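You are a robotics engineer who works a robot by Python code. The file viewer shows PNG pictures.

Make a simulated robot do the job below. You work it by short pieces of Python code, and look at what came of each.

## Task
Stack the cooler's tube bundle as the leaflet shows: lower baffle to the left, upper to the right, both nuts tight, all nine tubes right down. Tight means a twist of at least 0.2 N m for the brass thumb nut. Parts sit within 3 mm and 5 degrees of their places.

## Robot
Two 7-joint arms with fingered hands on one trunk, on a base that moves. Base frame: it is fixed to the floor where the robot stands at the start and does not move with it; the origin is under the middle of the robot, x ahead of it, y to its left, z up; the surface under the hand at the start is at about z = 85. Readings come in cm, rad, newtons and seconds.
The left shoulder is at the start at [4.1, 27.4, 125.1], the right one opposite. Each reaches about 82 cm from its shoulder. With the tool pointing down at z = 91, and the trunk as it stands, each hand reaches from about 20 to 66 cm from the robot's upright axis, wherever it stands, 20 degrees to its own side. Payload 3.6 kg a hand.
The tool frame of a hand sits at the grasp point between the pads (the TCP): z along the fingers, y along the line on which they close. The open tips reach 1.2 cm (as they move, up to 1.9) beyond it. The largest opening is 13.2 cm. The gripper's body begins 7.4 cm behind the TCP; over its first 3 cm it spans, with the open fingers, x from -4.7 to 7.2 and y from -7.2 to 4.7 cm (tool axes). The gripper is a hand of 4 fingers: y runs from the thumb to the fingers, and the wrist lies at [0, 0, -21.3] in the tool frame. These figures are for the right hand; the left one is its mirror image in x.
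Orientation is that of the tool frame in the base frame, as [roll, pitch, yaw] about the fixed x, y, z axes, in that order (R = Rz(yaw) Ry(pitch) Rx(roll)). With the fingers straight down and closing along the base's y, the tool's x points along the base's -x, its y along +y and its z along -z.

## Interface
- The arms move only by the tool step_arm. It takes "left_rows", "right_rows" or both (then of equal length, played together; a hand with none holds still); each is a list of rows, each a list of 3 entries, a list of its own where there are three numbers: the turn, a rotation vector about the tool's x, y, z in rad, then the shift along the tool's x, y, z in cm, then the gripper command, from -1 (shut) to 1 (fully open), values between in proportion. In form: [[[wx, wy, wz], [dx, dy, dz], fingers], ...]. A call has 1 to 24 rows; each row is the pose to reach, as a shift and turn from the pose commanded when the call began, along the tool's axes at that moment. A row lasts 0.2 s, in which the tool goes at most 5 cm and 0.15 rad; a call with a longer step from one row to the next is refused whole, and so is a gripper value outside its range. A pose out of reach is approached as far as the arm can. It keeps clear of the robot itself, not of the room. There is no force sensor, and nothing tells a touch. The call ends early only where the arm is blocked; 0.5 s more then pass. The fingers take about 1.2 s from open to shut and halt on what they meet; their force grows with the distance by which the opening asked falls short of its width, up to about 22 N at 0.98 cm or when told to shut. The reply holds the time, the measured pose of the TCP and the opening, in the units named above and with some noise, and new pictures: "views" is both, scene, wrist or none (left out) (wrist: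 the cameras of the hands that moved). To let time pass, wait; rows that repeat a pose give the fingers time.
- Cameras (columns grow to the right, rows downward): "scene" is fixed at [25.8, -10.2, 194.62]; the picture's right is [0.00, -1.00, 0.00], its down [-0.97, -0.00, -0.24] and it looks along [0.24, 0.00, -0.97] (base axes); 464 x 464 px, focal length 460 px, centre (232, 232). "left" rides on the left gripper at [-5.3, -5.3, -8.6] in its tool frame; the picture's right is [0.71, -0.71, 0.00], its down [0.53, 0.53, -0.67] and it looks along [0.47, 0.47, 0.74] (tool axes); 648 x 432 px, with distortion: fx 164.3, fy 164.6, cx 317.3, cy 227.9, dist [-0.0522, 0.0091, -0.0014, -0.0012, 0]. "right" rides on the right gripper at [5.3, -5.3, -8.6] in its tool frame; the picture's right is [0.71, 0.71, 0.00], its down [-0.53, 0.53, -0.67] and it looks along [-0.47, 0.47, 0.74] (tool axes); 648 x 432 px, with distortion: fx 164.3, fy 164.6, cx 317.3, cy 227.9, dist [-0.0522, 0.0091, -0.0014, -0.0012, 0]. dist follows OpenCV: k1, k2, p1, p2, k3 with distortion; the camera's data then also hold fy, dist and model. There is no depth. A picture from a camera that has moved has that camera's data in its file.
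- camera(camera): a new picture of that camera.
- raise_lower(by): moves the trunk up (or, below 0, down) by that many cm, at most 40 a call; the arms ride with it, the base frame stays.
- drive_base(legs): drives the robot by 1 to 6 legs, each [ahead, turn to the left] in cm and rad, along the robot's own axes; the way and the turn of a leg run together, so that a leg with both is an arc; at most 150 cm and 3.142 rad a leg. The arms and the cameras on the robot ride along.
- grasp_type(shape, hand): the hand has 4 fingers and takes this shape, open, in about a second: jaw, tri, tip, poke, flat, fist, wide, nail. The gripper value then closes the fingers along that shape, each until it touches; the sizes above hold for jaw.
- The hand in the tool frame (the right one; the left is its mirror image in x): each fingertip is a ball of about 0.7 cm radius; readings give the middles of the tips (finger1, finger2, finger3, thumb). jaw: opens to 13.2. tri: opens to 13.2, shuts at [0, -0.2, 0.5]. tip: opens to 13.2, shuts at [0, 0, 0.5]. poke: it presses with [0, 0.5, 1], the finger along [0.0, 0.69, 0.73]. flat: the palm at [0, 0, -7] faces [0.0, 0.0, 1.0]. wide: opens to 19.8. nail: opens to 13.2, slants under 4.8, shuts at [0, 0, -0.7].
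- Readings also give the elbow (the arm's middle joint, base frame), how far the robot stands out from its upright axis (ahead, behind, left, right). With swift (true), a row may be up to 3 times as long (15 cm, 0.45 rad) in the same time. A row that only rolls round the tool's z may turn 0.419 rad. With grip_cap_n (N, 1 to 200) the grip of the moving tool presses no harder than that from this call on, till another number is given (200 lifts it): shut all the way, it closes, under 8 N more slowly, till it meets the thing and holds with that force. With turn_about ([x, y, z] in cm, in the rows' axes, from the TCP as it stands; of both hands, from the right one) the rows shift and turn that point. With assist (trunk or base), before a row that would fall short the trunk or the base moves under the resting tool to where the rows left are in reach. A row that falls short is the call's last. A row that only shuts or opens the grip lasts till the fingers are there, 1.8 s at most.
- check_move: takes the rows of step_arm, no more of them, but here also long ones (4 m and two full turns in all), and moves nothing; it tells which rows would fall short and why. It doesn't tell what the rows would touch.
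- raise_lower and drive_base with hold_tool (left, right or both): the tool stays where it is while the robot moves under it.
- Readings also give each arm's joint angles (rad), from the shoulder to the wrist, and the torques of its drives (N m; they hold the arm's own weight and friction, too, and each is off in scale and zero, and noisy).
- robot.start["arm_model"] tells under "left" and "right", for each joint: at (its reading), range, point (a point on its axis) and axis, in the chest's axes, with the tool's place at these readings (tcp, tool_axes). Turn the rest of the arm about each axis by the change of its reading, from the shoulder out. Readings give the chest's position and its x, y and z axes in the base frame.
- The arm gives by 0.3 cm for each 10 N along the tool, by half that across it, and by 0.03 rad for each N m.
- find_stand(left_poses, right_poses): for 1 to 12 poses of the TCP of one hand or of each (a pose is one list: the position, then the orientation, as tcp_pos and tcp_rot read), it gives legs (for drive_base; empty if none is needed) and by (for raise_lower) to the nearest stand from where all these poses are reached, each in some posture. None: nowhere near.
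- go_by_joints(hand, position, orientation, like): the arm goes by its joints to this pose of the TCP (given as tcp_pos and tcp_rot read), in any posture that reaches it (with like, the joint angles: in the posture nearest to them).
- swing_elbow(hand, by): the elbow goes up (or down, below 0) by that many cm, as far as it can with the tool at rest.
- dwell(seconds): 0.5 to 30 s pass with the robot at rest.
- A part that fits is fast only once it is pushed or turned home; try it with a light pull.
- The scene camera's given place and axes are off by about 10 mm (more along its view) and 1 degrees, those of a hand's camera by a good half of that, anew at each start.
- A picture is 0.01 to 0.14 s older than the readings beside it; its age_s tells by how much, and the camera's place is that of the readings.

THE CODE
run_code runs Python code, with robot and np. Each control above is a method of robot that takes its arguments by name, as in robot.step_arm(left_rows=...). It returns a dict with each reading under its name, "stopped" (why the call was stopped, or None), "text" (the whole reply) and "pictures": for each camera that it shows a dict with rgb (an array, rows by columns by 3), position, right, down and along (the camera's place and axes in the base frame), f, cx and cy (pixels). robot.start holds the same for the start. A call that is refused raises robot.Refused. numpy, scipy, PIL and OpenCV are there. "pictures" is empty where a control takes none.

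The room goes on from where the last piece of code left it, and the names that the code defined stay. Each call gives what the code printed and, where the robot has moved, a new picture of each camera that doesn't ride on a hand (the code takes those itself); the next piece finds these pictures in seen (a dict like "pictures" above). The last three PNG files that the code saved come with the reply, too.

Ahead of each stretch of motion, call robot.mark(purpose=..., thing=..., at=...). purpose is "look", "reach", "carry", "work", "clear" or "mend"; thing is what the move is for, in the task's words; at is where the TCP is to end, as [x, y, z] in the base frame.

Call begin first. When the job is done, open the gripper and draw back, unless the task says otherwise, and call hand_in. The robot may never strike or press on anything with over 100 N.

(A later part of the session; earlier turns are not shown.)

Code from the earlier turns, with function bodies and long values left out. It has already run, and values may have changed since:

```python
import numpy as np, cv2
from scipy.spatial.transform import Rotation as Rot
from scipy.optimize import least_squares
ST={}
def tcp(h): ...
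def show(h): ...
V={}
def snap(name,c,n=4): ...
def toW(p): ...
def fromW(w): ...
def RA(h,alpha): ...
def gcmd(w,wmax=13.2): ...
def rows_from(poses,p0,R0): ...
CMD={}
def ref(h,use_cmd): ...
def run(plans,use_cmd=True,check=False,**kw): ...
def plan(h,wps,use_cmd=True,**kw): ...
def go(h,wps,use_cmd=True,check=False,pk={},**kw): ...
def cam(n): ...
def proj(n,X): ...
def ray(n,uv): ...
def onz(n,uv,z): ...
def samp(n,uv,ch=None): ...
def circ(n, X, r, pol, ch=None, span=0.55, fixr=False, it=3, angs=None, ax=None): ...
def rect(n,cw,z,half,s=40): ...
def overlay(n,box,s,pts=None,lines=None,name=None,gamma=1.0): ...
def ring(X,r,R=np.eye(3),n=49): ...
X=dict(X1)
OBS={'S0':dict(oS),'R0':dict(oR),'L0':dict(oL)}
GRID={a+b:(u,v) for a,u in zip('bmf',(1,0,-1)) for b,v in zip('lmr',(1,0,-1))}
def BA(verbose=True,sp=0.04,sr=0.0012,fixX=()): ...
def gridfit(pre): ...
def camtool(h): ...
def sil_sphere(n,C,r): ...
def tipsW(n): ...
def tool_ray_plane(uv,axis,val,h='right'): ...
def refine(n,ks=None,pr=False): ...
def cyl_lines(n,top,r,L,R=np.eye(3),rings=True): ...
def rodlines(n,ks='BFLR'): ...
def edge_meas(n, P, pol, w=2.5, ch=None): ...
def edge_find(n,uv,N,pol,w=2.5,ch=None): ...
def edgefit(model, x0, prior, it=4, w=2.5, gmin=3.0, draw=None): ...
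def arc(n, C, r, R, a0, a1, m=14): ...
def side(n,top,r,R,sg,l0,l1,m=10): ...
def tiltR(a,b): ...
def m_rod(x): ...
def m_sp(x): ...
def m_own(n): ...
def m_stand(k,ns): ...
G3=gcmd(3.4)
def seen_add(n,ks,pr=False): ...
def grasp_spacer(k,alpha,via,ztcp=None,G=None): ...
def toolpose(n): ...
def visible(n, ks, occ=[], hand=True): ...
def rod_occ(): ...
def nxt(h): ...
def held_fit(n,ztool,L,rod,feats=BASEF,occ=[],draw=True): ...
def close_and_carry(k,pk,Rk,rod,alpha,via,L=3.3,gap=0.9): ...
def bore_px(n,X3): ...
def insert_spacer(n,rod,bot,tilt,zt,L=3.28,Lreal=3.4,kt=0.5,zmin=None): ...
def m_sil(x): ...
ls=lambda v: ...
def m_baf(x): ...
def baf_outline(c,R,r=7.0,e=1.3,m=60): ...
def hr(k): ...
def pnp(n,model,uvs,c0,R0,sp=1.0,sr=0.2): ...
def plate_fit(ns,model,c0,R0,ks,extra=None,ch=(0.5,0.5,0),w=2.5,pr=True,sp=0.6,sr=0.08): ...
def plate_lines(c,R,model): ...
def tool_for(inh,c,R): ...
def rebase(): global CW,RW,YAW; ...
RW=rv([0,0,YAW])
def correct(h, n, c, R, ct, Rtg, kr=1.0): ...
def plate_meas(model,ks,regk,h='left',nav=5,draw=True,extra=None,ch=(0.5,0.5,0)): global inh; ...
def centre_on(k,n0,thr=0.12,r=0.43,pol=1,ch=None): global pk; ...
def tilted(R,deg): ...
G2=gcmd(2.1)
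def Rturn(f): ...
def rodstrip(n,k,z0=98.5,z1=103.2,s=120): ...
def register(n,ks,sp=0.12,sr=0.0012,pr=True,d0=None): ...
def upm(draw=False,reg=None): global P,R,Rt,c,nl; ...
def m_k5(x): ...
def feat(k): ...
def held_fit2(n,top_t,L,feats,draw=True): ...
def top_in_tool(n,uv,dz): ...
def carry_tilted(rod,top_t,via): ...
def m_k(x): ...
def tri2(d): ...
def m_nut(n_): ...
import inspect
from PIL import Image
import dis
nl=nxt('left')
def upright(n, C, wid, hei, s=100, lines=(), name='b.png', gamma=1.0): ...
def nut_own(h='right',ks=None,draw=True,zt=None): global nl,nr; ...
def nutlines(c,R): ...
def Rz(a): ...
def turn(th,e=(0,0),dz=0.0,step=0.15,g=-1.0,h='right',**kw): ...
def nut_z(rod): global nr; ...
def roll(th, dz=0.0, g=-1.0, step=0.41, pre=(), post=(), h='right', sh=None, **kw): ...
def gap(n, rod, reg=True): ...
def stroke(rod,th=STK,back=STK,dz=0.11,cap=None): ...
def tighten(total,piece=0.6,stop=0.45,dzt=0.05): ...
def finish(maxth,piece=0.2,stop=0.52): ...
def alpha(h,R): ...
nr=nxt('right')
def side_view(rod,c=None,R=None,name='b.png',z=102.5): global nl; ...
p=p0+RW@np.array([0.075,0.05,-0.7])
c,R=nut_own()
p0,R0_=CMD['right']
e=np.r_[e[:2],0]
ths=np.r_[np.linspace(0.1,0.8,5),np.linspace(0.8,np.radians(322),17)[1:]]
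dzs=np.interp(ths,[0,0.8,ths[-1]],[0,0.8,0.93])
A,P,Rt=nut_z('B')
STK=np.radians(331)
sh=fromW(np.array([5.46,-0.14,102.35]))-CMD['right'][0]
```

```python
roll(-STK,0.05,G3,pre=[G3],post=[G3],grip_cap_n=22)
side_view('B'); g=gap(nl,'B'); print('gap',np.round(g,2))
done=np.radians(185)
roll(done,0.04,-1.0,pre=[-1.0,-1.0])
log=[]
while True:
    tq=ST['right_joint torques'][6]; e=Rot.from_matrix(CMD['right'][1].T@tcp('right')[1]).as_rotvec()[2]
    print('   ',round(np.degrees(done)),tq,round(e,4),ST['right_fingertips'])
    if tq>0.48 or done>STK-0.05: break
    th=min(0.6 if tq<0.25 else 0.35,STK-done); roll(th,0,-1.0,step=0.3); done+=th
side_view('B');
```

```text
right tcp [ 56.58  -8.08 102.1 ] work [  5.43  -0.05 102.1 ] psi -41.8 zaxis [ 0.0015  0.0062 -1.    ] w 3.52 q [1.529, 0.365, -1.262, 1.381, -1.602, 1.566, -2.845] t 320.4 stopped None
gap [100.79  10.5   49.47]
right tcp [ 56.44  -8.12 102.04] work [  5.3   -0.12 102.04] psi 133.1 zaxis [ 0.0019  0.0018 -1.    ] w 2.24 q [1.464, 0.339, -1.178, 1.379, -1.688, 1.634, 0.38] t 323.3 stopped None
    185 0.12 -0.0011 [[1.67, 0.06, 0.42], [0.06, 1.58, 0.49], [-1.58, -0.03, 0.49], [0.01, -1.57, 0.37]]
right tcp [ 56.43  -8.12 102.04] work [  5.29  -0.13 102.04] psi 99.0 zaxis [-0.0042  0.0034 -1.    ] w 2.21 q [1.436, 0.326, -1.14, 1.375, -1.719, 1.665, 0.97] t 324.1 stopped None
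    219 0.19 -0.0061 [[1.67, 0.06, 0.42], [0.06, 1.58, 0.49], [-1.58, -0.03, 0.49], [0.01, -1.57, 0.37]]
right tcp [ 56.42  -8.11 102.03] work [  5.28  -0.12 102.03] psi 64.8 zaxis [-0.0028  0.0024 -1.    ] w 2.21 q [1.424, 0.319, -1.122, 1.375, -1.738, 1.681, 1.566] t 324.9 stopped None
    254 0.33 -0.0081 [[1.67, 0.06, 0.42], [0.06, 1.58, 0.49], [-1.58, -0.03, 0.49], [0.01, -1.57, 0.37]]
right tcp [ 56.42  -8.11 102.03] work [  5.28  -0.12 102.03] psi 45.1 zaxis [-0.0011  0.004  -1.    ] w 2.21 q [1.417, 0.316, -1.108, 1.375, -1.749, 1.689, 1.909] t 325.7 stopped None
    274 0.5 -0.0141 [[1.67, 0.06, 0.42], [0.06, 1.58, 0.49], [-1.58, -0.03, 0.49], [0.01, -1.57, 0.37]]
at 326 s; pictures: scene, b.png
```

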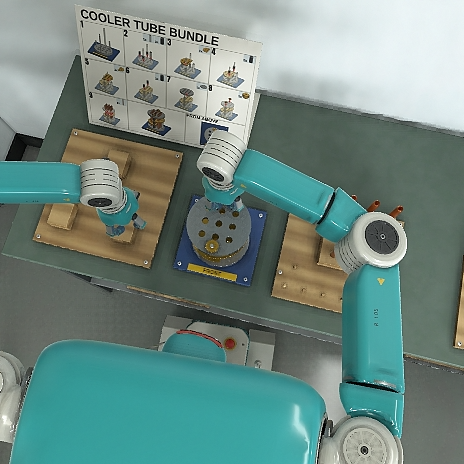

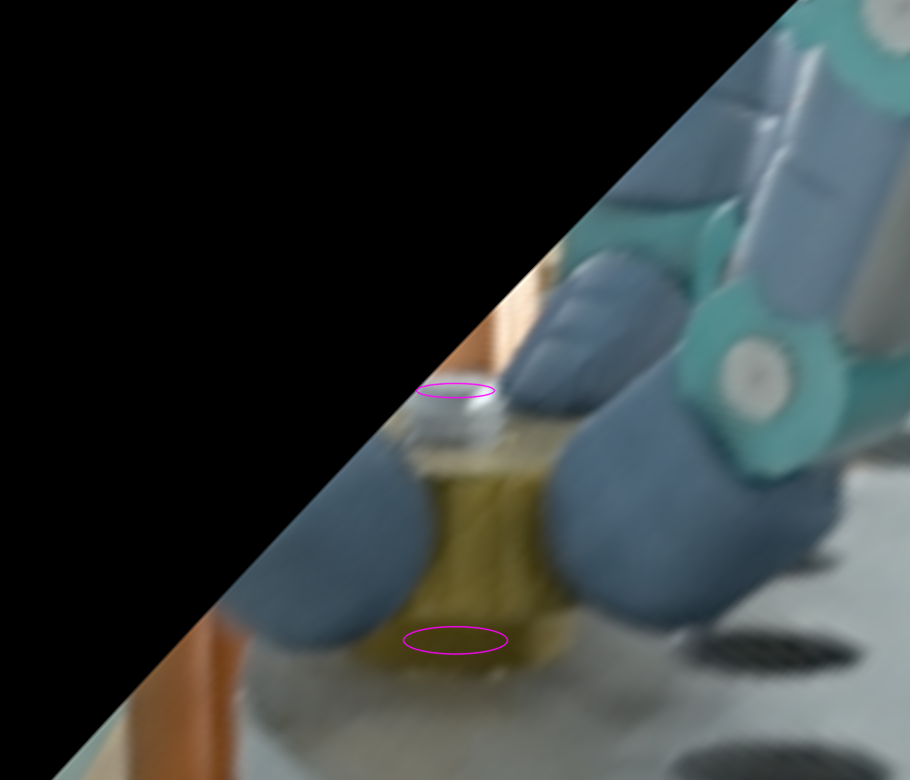

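```python
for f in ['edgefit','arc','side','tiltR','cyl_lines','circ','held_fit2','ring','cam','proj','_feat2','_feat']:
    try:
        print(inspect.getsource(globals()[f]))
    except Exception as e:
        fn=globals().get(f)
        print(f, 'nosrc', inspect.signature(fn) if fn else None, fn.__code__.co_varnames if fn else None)
print({k:toW(X[k]).round(2) for k in X if k.startswith(('t_','tb_'))}); print(feat('t_mm'),G2,G3)
print({k:toW(X[k]).round(3) for k in X if k.startswith(('h_','lo_','up_'))})
```

```text
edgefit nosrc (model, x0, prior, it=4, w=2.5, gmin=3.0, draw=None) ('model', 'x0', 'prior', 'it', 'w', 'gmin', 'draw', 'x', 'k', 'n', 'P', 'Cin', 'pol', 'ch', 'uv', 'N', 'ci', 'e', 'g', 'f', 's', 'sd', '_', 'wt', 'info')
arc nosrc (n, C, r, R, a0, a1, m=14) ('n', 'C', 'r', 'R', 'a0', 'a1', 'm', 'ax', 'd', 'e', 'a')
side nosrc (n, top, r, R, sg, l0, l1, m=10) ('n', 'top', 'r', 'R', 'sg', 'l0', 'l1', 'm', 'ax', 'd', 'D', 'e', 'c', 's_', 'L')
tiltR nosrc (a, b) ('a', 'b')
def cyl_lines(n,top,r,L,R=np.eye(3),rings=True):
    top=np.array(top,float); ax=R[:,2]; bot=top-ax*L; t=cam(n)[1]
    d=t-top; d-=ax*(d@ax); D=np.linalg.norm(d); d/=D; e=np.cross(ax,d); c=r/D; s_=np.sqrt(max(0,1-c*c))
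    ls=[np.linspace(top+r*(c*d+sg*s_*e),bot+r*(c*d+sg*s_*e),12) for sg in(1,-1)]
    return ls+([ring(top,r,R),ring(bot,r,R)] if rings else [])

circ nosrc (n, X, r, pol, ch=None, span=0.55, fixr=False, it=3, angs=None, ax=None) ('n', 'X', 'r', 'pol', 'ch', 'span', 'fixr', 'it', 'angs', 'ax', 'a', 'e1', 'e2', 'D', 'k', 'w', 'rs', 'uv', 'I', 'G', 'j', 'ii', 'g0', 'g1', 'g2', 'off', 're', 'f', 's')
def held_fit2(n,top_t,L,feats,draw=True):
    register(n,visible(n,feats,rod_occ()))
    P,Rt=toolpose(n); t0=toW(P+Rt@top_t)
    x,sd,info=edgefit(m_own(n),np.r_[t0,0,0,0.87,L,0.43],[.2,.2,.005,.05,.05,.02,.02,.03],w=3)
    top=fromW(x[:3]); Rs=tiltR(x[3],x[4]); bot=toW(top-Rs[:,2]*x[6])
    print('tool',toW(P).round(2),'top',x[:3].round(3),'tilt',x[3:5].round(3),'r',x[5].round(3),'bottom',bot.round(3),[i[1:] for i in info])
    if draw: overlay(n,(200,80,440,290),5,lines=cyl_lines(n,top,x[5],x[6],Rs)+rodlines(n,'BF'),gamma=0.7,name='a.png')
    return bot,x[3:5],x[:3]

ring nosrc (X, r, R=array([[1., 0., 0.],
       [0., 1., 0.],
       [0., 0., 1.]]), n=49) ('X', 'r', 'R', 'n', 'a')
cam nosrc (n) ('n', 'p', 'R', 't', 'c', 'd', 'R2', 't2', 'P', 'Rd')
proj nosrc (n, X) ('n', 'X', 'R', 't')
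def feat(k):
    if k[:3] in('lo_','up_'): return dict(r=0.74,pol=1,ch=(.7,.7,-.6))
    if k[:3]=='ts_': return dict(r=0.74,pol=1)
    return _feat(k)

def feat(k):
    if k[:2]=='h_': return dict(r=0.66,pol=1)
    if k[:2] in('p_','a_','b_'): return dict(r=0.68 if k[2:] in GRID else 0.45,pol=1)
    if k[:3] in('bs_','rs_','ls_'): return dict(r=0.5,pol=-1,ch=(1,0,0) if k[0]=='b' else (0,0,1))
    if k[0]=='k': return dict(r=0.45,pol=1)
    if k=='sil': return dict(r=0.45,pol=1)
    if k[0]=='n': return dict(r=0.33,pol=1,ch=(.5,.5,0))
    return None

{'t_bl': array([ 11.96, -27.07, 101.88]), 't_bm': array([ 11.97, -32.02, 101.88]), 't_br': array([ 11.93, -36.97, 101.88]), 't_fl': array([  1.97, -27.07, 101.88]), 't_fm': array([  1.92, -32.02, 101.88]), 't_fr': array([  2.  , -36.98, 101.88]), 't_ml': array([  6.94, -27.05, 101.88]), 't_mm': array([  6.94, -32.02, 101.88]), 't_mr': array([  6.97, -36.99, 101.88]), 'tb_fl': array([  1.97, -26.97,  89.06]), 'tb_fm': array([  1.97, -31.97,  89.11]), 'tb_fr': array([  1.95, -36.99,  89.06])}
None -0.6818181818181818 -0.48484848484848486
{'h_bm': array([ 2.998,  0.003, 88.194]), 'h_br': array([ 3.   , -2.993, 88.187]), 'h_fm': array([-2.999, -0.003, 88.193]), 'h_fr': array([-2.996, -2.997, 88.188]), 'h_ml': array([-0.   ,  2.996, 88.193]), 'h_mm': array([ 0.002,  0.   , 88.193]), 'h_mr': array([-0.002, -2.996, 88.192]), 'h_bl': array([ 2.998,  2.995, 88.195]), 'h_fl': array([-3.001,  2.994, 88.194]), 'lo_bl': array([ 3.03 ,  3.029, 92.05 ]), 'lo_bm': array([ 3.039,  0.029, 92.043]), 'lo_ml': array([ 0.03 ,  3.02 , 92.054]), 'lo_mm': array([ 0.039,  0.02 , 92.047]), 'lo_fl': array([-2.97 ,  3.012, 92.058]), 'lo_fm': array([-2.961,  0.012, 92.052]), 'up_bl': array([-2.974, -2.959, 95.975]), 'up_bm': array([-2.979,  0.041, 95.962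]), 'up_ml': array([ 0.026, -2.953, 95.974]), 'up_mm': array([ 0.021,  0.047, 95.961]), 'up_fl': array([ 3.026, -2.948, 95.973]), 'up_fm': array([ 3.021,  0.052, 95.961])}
at 326 s; pictures: none, as the robot has not moved
```

```python
p0,R0_=CMD['right']; a0=alpha('right',R0_); print(a0)
robot.mark(purpose='clear',thing='second brass thumb nut',at=(p0+[0,0,3.6]).round(1).tolist())
run({'right':[(p0,R0_,G3)]},grip_cap_n=8)
T=X['t_fl']; R0t=RA('right',0); Ph=T+[0,0,2.2]+RW@np.array([0.05,-0.1,0])
robot.mark(purpose='reach',thing='tube',at=T.round(1).tolist())
wps=[(p0+[0,0,3.8],R0_,G3),(fromW(np.array([4,-12,107.0])),RA('right',-35),(G2+G3)/2),(Ph+[0,0,2.2],R0t,G2),(Ph,R0t,G2,2)]
pl=plan('right',wps,vmax=3.8); print(len(pl))
run({'right':pl})
print(ST['right_fingertips'])
nr=nxt('right'); snap(nr,'right',4)
Image.fromarray(V[nr]['rgb'].astype(np.uint8)).resize((1296,864),Image.LANCZOS).save('r.png')
overlay(nr,(270,140,375,250),9,lines=[ring(T,0.6,RW),ring(T,0.48,RW)],name='a.png')
side_view('B',z=101.5);
```

```text
-75.4674528753444
right tcp [ 56.41  -8.11 102.07] work [  5.27  -0.12 102.07] psi 44.4 zaxis [-0.0025  0.0012 -1.    ] w 3.37 q [1.417, 0.318, -1.107, 1.375, -1.747, 1.691, 1.92] t 327.0 stopped None
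   meas-cmd [-0.19   0.018  0.14 ] [0.0005 0.0027 0.0021]
15
right tcp [ 46.79 -33.47 104.12] work [  2.04 -27.05 104.12] psi 121.2 zaxis [-0.0016  0.0037 -1.    ] w 2.16 q [1.185, 1.169, -1.011, 2.037, -1.55, 1.634, 0.398] t 330.4 stopped None
   meas-cmd [0.015 0.113 0.035] [0.0032 0.0024 0.0015]
[[1.76, -0.03, 0.44], [0.05, 1.76, 0.47], [-1.73, 0.06, 0.44], [0.1, -1.69, 0.51]]
at 330 s; pictures: scene, r.png, a.png, b.png
```

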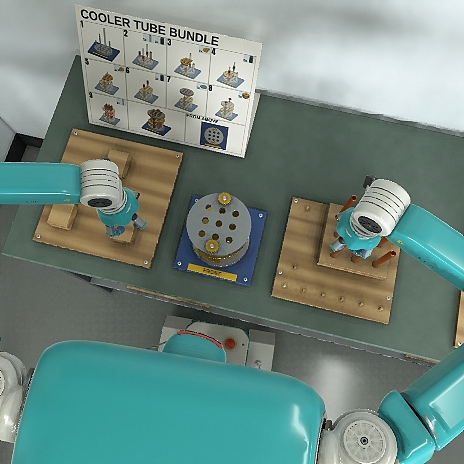

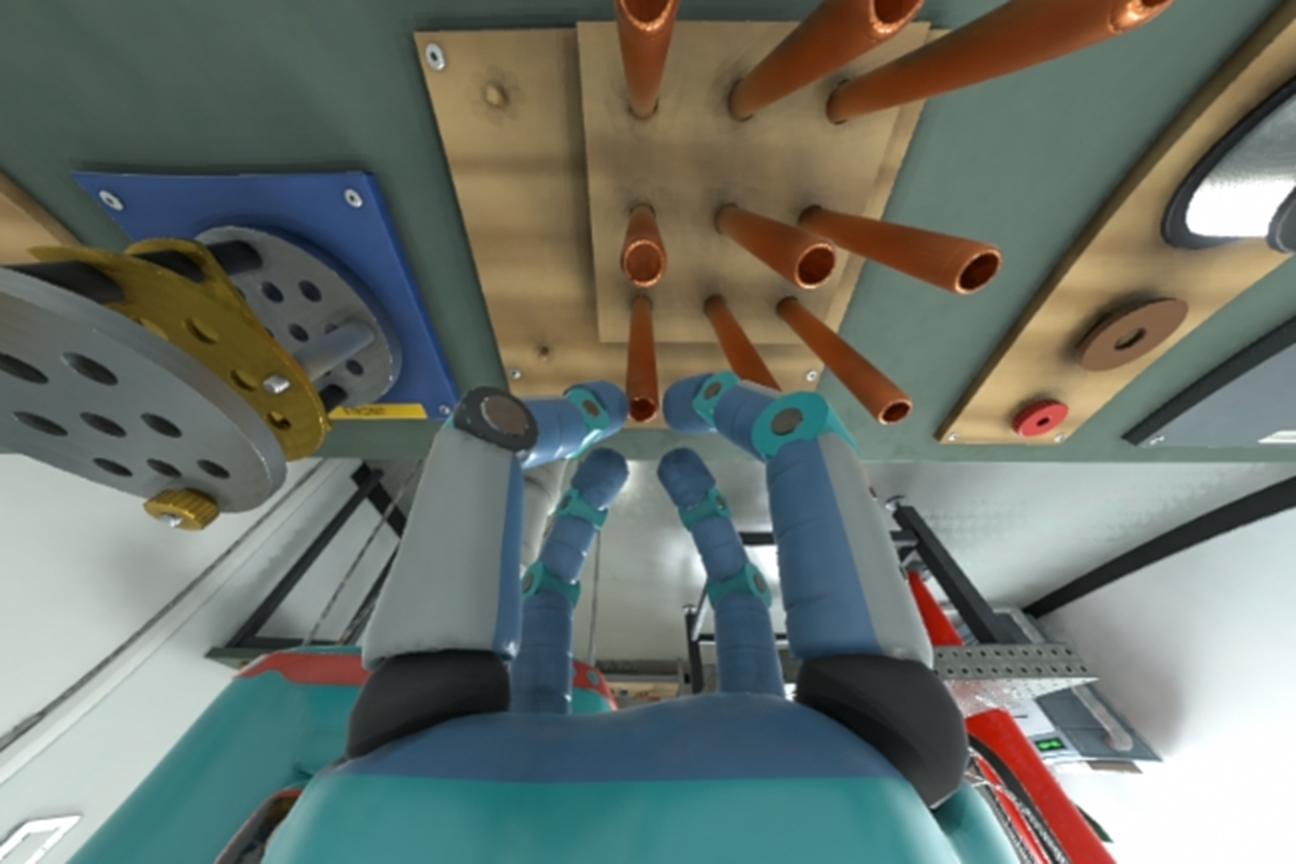

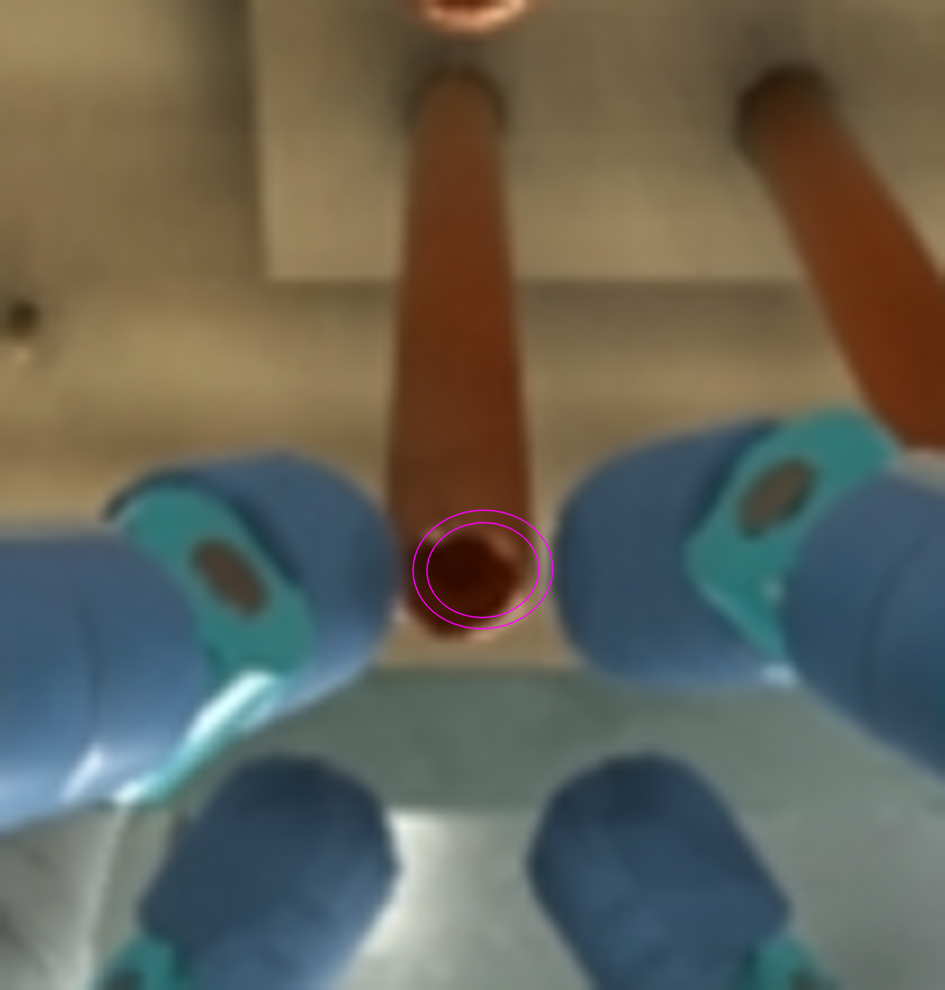

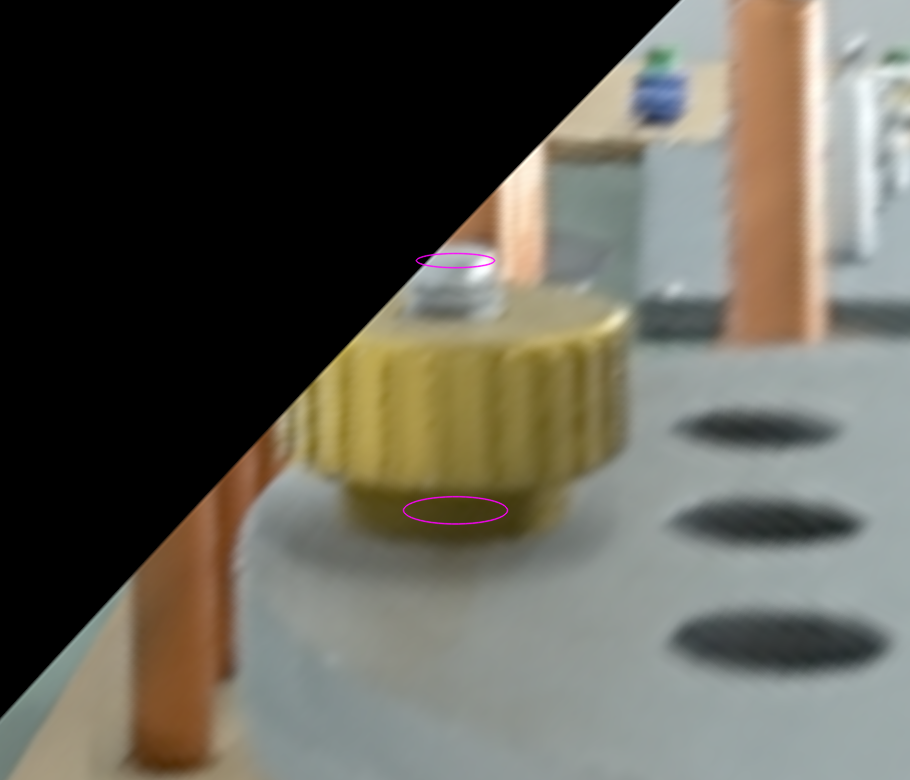

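```python
FIX=[k for k in X if k.startswith(('bs_','rs_','ls_'))]
TSK=['ts_'+k for k in GRID]
CU=(1.0,-1.0,0.0)
RT_=0.6
tubes_in=[]      # holes already filled
rack=[k for k in X if k.startswith('t_')]
def occ_all():
    o=[(fromW(np.array([u,0,100.6])),fromW(np.array([u,0,102.0])),1.35) for u in (5.4,-5.4)]
    o+=[(np.r_[X[k][:2],89.3],X[k],0.65) for k in rack]
    o+=[(X['ts_'+k],X['ts_'+k]+[0,0,1.7],0.65) for k in tubes_in]
    return o
def stack_occ():
    return [(fromW(np.array([0,0,z0])),fromW(np.array([0,0,z0+.1])),6.6) for z0 in (94,)]
def reg_right(extra_occ=[],pr=True):
    global nr
    nr=nxt('right'); snap(nr,'right',4)
    ks=visible(nr,FIX,occ_all()+extra_occ+stack_occ())+visible(nr,[k for k in TSK if k[3:] not in tubes_in],occ_all()+extra_occ)
    register(nr,ks,pr=pr); return nr
def rack_fit(n,k,draw=True):
    T=X[k]
    def m(x):
        top=T+RW@np.r_[x[:2],0]; R=tiltR(x[2],x[3]); mid=top-R[:,2]*6
        out=[(n,side(n,top,x[4],R,sg,2.0,10.5,14),mid,-1,CU) for sg in(1,-1)]
        out.append((n,arc(n,top,x[4],R,110,250,10),top,-1,CU))
        return out
    x,sd,info=edgefit(m,[0,0,0,0,RT_],[.3,.3,.01,.01,.03],w=3,it=5)
    top=T+RW@np.r_[x[:2],0]; R=tiltR(x[2],x[3]); P,Rt=toolpose(n)
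    print(k,'top',toW(top).round(3),'tilt',x[2:4].round(4),'r %.3f'%x[4],'top-tool',(RW.T@(top-P)).round(3),'toolz',(RW.T@Rt[:,2]).round(4),[i[1:] for i in info])
    if draw: overlay(n,(270,140,375,250),8,lines=cyl_lines(n,top,x[4],12.55,R),name='a.png')
    return top,R
print(tiltR(0.01,0), RW)
reg_right(); print(list(OBS[nr]))
top,Rtb=rack_fit(nr,'t_fl')
```

```text
[[ 0.97054204  0.24073628  0.00970574]
 [-0.24072424  0.97059057 -0.00240732]
 [-0.00999983  0.          0.99995   ]] [[ 0.97059057  0.24073628  0.        ]
 [-0.24073628  0.97059057 -0.        ]
 [-0.          0.          1.        ]]
R147 reg 10 med 0.11 max 0.44 [-0.     0.001 -0.     0.059 -0.113  0.058]
['bs_bl', 'bs_br', 'rs_bl', 'ts_br', 'ts_ml', 'ts_mm', 'ts_mr', 'ts_fl', 'ts_fm', 'ts_fr']
Traceback (most recent call last):
  File "code128", line 33, in <module>
    top,Rtb=rack_fit(nr,'t_fl')
            ~~~~~~~~^^^^^^^^^^^
  File "code128", line 26, in rack_fit
    x,sd,info=edgefit(m,[0,0,0,0,RT_],[.3,.3,.01,.01,.03],w=3,it=5)
              ~~~~~~~^^^^^^^^^^^^^^^^^^^^^^^^^^^^^^^^^^^^^^^^^^^^^^
ValueError: operands could not be broadcast together with shapes (2,2,3) (1,2)
at 330 s; pictures: none, as the robot has not moved
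```

```python
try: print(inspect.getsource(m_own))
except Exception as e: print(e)
s=side(nr,X['t_fl'],0.6,RW,1,2.0,10.5,5); print(type(s),s)
a=arc(nr,X['t_fl'],0.6,RW,110,250,3); print(type(a),(a-X['t_fl'])@RW)
dis.dis(edgefit.__code__, depth=0)
```

```text
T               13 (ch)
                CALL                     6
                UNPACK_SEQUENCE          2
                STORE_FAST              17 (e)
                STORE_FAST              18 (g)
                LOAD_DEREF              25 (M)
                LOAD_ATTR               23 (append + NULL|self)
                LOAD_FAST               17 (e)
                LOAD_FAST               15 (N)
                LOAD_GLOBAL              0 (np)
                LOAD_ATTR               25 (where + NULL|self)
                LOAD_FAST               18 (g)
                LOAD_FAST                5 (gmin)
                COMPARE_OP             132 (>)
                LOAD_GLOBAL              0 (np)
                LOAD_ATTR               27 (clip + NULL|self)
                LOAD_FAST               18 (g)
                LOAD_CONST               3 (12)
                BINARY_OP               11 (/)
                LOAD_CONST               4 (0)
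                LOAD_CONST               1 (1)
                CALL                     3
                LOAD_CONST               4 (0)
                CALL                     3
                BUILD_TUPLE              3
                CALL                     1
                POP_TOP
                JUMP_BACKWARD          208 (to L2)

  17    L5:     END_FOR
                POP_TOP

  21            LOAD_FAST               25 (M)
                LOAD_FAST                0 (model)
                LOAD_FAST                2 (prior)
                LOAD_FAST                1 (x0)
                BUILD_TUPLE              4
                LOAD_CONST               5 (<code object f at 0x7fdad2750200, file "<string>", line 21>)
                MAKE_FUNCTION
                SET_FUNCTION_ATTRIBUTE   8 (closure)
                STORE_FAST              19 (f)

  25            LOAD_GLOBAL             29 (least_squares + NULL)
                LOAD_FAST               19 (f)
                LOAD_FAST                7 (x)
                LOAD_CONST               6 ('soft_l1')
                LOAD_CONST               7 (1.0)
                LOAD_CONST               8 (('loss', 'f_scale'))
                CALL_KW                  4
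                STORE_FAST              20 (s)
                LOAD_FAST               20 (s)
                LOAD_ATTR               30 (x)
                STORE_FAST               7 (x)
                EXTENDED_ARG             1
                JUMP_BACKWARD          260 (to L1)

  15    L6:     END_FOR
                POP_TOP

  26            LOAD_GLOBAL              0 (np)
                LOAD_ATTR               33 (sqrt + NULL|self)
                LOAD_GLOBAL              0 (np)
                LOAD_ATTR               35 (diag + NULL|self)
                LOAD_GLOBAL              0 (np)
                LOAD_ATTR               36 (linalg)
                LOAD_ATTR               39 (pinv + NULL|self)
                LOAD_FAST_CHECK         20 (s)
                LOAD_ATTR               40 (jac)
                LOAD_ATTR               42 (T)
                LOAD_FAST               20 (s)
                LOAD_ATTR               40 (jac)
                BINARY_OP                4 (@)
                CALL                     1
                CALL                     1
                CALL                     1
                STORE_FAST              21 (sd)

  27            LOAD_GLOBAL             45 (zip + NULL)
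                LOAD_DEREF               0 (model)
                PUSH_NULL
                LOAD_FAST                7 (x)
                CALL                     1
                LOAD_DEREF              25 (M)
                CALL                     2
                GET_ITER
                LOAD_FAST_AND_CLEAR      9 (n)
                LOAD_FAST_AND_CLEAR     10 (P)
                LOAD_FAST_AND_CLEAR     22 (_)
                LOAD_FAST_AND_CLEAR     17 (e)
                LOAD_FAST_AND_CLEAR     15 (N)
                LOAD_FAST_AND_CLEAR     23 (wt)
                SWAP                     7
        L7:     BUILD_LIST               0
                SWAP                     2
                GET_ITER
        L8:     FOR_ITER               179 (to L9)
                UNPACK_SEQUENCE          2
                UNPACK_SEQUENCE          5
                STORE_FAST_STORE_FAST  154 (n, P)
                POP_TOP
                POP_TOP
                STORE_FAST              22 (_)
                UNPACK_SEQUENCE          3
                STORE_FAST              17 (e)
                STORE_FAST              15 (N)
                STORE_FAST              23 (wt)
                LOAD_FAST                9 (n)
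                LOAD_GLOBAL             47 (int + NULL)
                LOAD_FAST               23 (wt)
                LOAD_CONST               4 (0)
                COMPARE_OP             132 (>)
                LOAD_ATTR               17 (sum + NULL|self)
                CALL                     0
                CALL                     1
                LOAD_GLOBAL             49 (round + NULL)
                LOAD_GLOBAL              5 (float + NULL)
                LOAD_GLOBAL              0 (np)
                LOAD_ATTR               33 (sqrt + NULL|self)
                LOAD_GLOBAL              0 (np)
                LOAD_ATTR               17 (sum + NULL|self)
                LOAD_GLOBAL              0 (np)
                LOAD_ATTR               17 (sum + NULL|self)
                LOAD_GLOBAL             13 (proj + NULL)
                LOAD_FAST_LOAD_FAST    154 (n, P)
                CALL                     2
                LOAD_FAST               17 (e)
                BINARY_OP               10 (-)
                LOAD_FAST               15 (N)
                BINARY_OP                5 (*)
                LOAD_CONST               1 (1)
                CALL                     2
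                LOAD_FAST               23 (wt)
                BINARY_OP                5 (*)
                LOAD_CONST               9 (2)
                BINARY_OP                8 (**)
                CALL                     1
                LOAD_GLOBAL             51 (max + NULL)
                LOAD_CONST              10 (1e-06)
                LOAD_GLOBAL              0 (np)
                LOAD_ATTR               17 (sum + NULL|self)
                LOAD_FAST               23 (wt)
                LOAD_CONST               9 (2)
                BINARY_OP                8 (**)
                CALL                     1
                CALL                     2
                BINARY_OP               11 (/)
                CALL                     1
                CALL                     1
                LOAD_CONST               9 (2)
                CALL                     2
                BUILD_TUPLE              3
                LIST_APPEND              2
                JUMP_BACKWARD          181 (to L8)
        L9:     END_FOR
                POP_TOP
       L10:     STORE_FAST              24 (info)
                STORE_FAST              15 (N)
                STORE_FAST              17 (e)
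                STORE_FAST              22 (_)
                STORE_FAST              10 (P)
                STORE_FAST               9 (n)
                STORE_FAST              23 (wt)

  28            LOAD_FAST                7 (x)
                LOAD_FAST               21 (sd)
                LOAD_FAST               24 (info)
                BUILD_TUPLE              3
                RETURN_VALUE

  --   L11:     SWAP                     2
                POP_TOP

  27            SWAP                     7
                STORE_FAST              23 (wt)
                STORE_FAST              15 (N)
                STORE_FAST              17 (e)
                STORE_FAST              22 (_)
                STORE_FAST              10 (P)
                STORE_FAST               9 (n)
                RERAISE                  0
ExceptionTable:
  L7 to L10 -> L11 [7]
at 330 s; pictures: none, as the robot has not moved
```

```python
from scipy.ndimage import map_coordinates, gaussian_filter1d
def chan(n,ch):
    key=('ch',tuple(ch))
    if key not in V[n]: V[n][key]=np.asarray(V[n]['rgb'],np.float32)@np.array(ch,np.float32)
    return V[n][key]
def efit(model,x0,prior,w=3.0,it=5,gmin=2.5,ch=CU):
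    x0=np.array(x0,float); prior=np.array(prior,float); x=x0.copy()
    for k in range(it):
        M=[]; ww=w if k<2 else max(1.8,w*0.6)
        for n,P,Q in model(x):
            uv=proj(n,P); T=np.gradient(uv,axis=0); N=np.c_[T[:,1],-T[:,0]]; N/=np.linalg.norm(N,axis=1)[:,None]
            N*=np.sign(np.sum(N*(uv-proj(n,np.atleast_2d(Q))),axis=1))[:,None]
            s=np.arange(-ww-1.5,ww+1.51,0.25); G=uv[:,None]+s[None,:,None]*N[:,None]
            I=map_coordinates(chan(n,ch),[G[...,1],G[...,0]],order=1,mode='nearest')
            D=-gaussian_filter1d(I,2.5,axis=1,order=1,mode='nearest')/0.25
            Dm=np.where(np.abs(s)[None]<=ww,D,-1e9); j=Dm.argmax(1); ii=np.arange(len(P))
            g0,g1,g2=D[ii,j-1],D[ii,j],D[ii,j+1]; off=np.clip(0.5*(g0-g2)/np.minimum(g0-2*g1+g2,-1e-6),-1,1)
            e=uv+N*(s[j]+off*0.25)[:,None]
            inside=(uv[:,0]>4)&(uv[:,0]<643)&(uv[:,1]>4)&(uv[:,1]<427)
            M.append((e,N,np.where((g1>gmin)&inside&(np.abs(s[j])<ww-0.1),np.clip(g1/10,0,1),0)))
        def f(x):
            return np.concatenate([(x-x0)/prior]+[np.sum((proj(n,P)-e)*N,axis=1)*wt/0.35 for (n,P,Q),(e,N,wt) in zip(model(x),M)])
        r=least_squares(f,x,loss='soft_l1',f_scale=1.0,x_scale=prior); x=r.x
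    sd=np.sqrt(np.diag(np.linalg.pinv(r.jac.T@r.jac)))
    info=[(int((wt>0).sum()),round(float(np.sqrt(np.sum((np.sum((proj(n,P)-e)*N,axis=1)*wt)**2)/max(1e-6,np.sum(wt**2)))),2)) for (n,P,Q),(e,N,wt) in zip(model(x),M)]
    return x,sd,info
def axv(a,b):
    v=RW@np.array([a,b,1.0]); return v/np.linalg.norm(v)
def basis(n,C,ax):
    t=cam(n)[1]; d=t-C; d=d-ax*(d@ax); D=np.linalg.norm(d); d/=D; return d,np.cross(ax,d),D
def t_sides(n,top,ax,r,l0,l1,m=14):
    d,e,D=basis(n,top,ax); c=r/D; s_=np.sqrt(1-c*c); Q=top-np.linspace(l0,l1,m)[:,None]*ax
    return [(n,Q+r*(c*d+sg*s_*e),Q) for sg in(1,-1)]
def t_arc(n,C,ax,r,a0,a1,m=9):
    d,e,D=basis(n,C,ax); a=np.radians(np.linspace(a0,a1,m)); return (n,C+r*(np.cos(a)[:,None]*d+np.sin(a)[:,None]*e),C)
def t_lines(n,top,ax,r,L):
    return [q[1] for q in t_sides(n,top,ax,r,0,L,20)]+[t_arc(n,top,ax,r,0,360,30)[1],t_arc(n,top-ax*L,ax,r,0,360,30)[1]]
def rack_fit(n,k,draw=True,l0=2.0):
    T=X[k]
    def m(x):
        top=T+RW@np.r_[x[:2],0]; ax=axv(x[2],x[3])
        return t_sides(n,top,ax,x[4],l0,10.5)+[t_arc(n,top,ax,x[4],120,240,8)]
    x,sd,info=efit(m,[0,0,0,0,RT_],[.15,.15,.006,.006,.02])
    top=T+RW@np.r_[x[:2],0]; ax=axv(x[2],x[3]); P,Rt=toolpose(n)
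    print(k,'top',toW(top).round(3),'tilt',x[2:4].round(4),'r %.3f'%x[4],'top-tool',(RW.T@(top-P)).round(3),'toolz',(RW.T@Rt[:,2]).round(4),info)
    if draw: overlay(n,(270,140,375,250),8,lines=t_lines(n,top,ax,x[4],12.55),name='a.png')
    return top,ax
top,ax=rack_fit(nr,'t_fl')
for k in ['t_fm','t_fr','t_ml','t_mm','t_mr']: rack_fit(nr,k,draw=False)
overlay(nr,(270,60,520,250),5,lines=sum([t_lines(nr,X[k],axv(0,0),0.6,12.55) for k in ['t_fm','t_fr','t_ml','t_mm','t_mr']],[]),name='b.png')
```

```text
t_fl top [  1.726 -26.953 101.885] tilt [ 0.0006 -0.0043] r 0.662 top-tool [-0.294  0.023 -2.332] toolz [-0.0024  0.0028 -1.    ] [(13, 0.34), (14, 0.22), (4, 0.29)]
t_fm top [  2.004 -31.986 101.882] tilt [ 0.0021 -0.0033] r 0.648 top-tool [-0.015 -5.01  -2.334] toolz [-0.0024  0.0028 -1.    ] [(13, 0.57), (14, 0.14), (0, 0.0)]
t_fr top [  1.994 -37.029 101.884] tilt [0.0025 0.0002] r 0.663 top-tool [ -0.026 -10.053  -2.333] toolz [-0.0024  0.0028 -1.    ] [(14, 0.26), (14, 0.19), (8, 0.11)]
t_ml top [  7.014 -26.941 101.882] tilt [-0.0014 -0.0008] r 0.646 top-tool [ 4.994  0.035 -2.334] toolz [-0.0024  0.0028 -1.    ] [(14, 0.37), (14, 0.32), (8, 0.09)]
t_mm top [  7.025 -31.932 101.882] tilt [-0.0019  0.002 ] r 0.662 top-tool [ 5.006 -4.956 -2.334] toolz [-0.0024  0.0028 -1.    ] [(14, 0.18), (14, 0.39), (8, 0.37)]
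t_mr top [  7.032 -36.986 101.883] tilt [0.     0.0017] r 0.681 top-tool [  5.013 -10.01   -2.333] toolz [-0.0024  0.0028 -1.    ] [(11, 0.31), (14, 0.27), (8, 0.28)]
at 330 s; pictures: a.png, b.png
```

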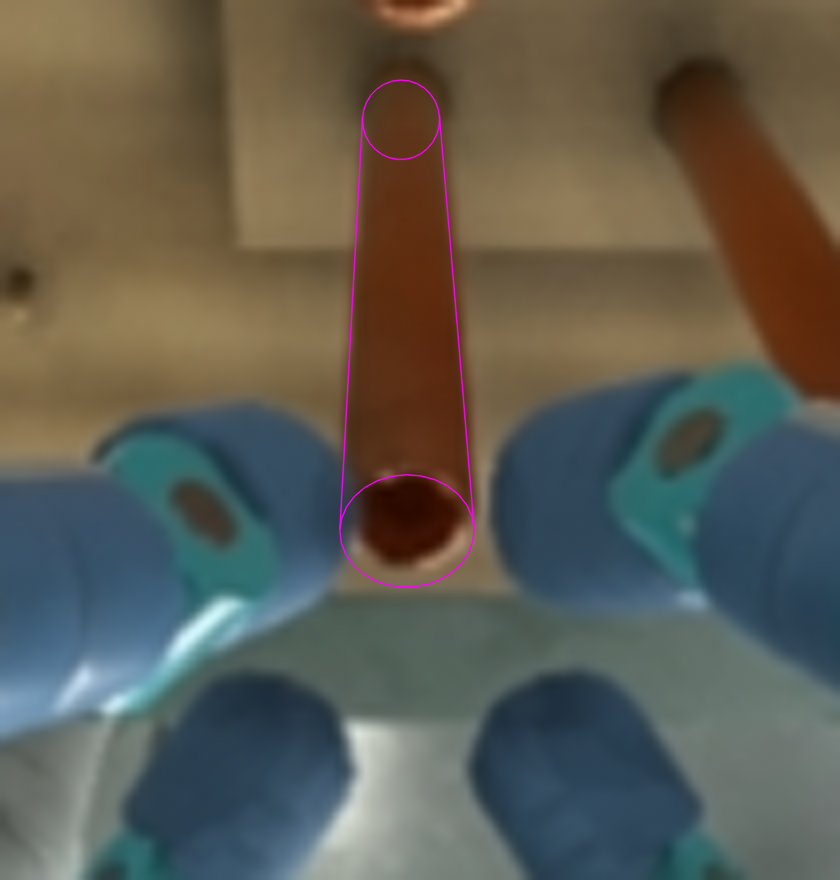

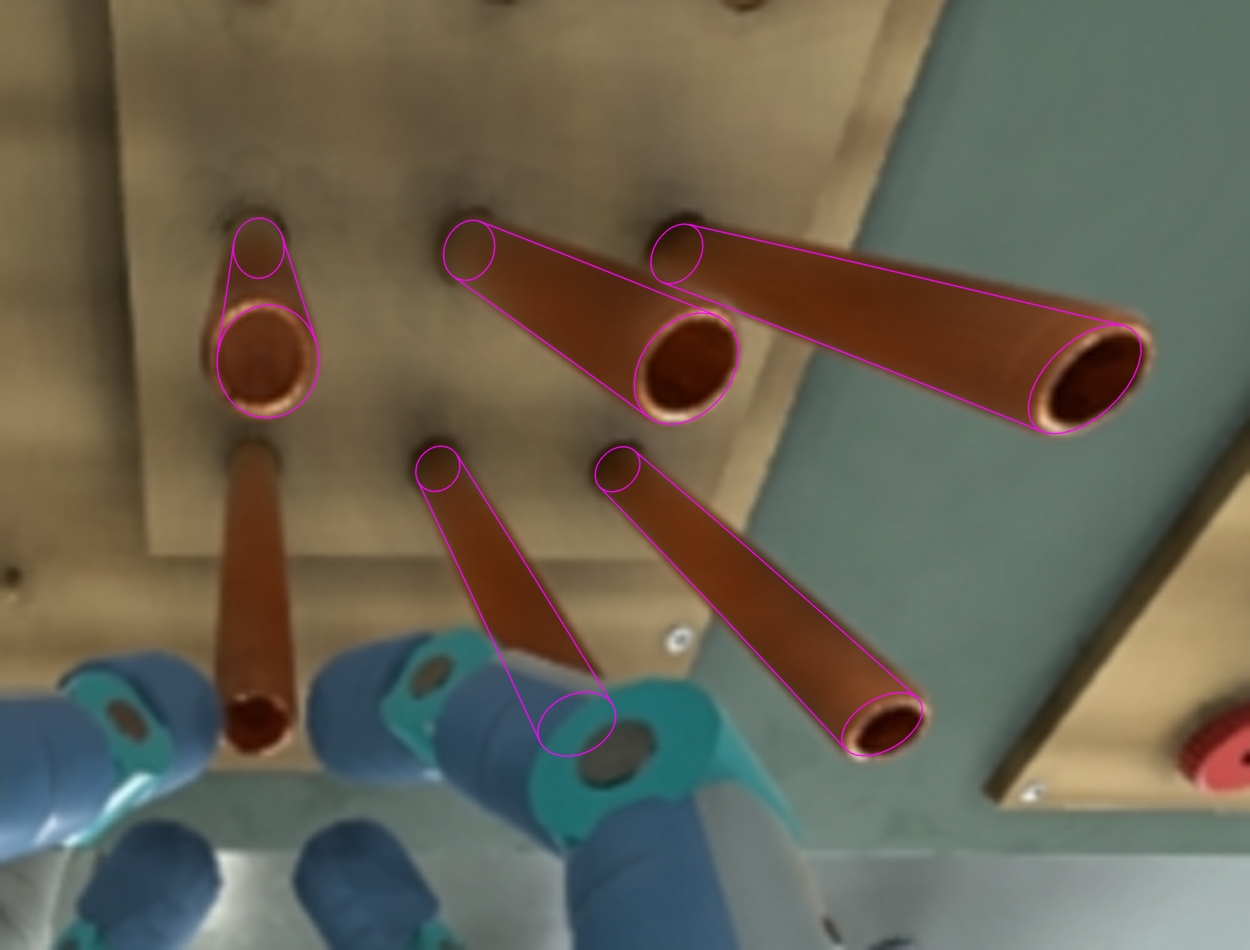

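```python
RT_=0.65
for k in rack:
    w=toW(X[k]); X[k]=fromW(np.array([round((w[0]-2)/5)*5+2.0,round((w[1]+27)/5)*5-26.98,101.88]))
P,Rt=toolpose(nr); p0,R0_=CMD['right']
pg=p0+(X['t_fl']+[0,0,-0.12]-P)
run({'right':[(p0+(pg-p0)*0.55,R0_,G2),(pg,R0_,G2),(pg,R0_,G2),(pg,R0_,-1.0),(pg,R0_,-1.0)]},grip_cap_n=6)
print(ST['right_fingertips'],ST['right_joint torques'])
reg_right(); P,Rt=toolpose(nr); print('tool',toW(P))
top,ax=rack_fit(nr,'t_fl',l0=3.5)
overlay(nr,(270,140,375,260),8,lines=t_lines(nr,X['t_fl'],axv(0,0),0.65,12.55),name='a.png')
```

```text
right tcp [ 46.56 -33.46 101.71] work [  1.81 -27.1  101.71] psi 121.2 zaxis [-0.0005  0.002  -1.    ] w 0.99 q [1.14, 1.157, -1.037, 2.044, -1.606, 1.595, 0.4] t 332.3 stopped None
   meas-cmd [-0.192  0.071  0.082] [0.0018 0.001  0.0015]
[[1.12, -0.05, 0.53], [0.04, 1.09, 0.54], [-1.15, 0.0, 0.42], [0.01, -1.23, 0.45]] [10.97, 4.8, 5.58, -0.02, 0.01, -0.11, 0.03]
R148 reg 7 med 0.14 max 0.45 [-0.001  0.003 -0.     0.02  -0.036  0.085]
tool [  1.85258475 -26.98493232 101.65376267]
t_fl top [  1.75  -26.981 101.88 ] tilt [ 0.0013 -0.0059] r 0.647 top-tool [-0.103  0.004  0.226] toolz [-0.0023  0.0031 -1.    ] [(13, 0.22), (14, 0.3), (8, 0.21)]
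at 332 s; pictures: scene, a.png
```

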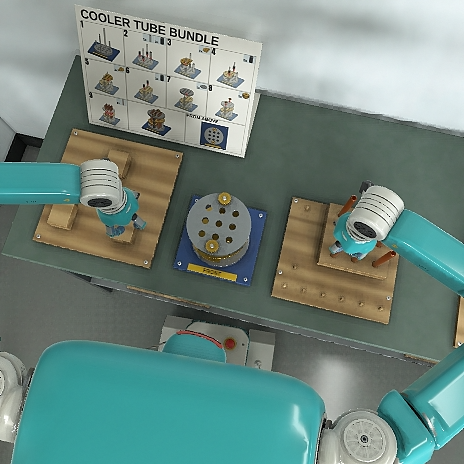

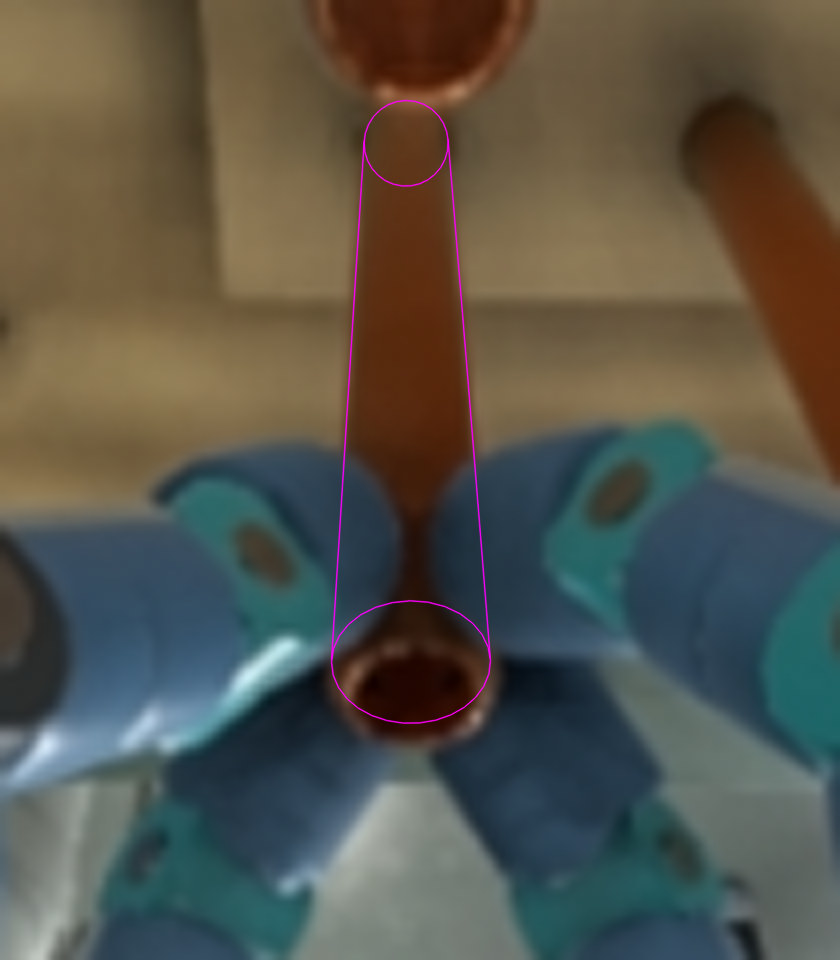

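```python
rack.remove('t_fl')
p0,R0_=CMD['right']
Ph=fromW(np.array([0.1,-0.1,118.8]))
robot.mark(purpose='carry',thing='tube',at=fromW(np.array([0,0,102.1])).round(1).tolist())
wps=[(p0+[0,0,1.0],R0_,-1.0),(p0+[0,0,7.0],R0_,-1.0),(fromW(np.array([1.5,-21,118.0])),R0_,-1.0),(fromW(np.array([0.7,-10,120.0])),R0_,-1.0),(Ph+RW@np.array([0,-2,0.8]),R0_,-1.0),(Ph,R0_,-1.0,2)]
pl=plan('right',wps,vmax=3.5); print(len(pl))
for p,R,g in pl: print(toW(p).round(1), end=' | ')
def reach_ok(h,pl):
    p0,R0=CMD[h]
    rows=[[Rot.from_matrix(R0.T@R).as_rotvec().tolist(),(R0.T@(p-p0)).tolist(),float(g)] for p,R,g in pl[:24]]
    t=robot.check_move(**{h+'_rows':rows})['text']
    ok='every row is in reach' in t
    if not ok: print(t[:400])
    return ok
if reach_ok('right',pl):
    run({'right':pl})
    print(ST['right_fingertips'])
    reg_right(); 
    Image.fromarray(V[nr]['rgb'].astype(np.uint8)).resize((1296,864),Image.LANCZOS).save('r.png')
    side_view('B',name=None); upright(nl,fromW(np.array([0,0,103])),12,12,70,gamma=0.8);
```

```text
15
[  2.  -27.2 102.7] | [  2.  -27.2 105.6] | [  2.  -26.7 108.8] | [  1.8 -25.2 111.7] | [  1.7 -23.4 114.4] | [  1.5 -21.4 117. ] | [  1.3 -18.7 118.4] | [  1.1 -15.5 119. ] | [  0.9 -12.3 119.6] | [  0.6  -9.  119.9] | [  0.4  -5.7 119.8] | [  0.2  -2.8 119.6] | [  0.1  -1.3 119.3] | [  0.1  -0.4 118.9] | [  0.1  -0.1 118.8] | right tcp [ 51.43  -6.85 118.97] work [  0.13  -0.1  118.97] psi 121.2 zaxis [-0.0005  0.002  -1.    ] w 0.99 q [1.874, 0.482, -1.196, 1.47, -1.251, 1.712, 0.712] t 335.6 stopped None
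   meas-cmd [0.033 0.002 0.17 ] [0.0018 0.001  0.0015]
[[1.12, -0.05, 0.53], [0.04, 1.09, 0.54], [-1.15, 0.0, 0.42], [0.01, -1.23, 0.45]]
R149 reg 14 med 0.13 max 1.23 [-0.001  0.    -0.     0.156 -0.055  0.002]
at 336 s; pictures: scene, r.png, b.png
```

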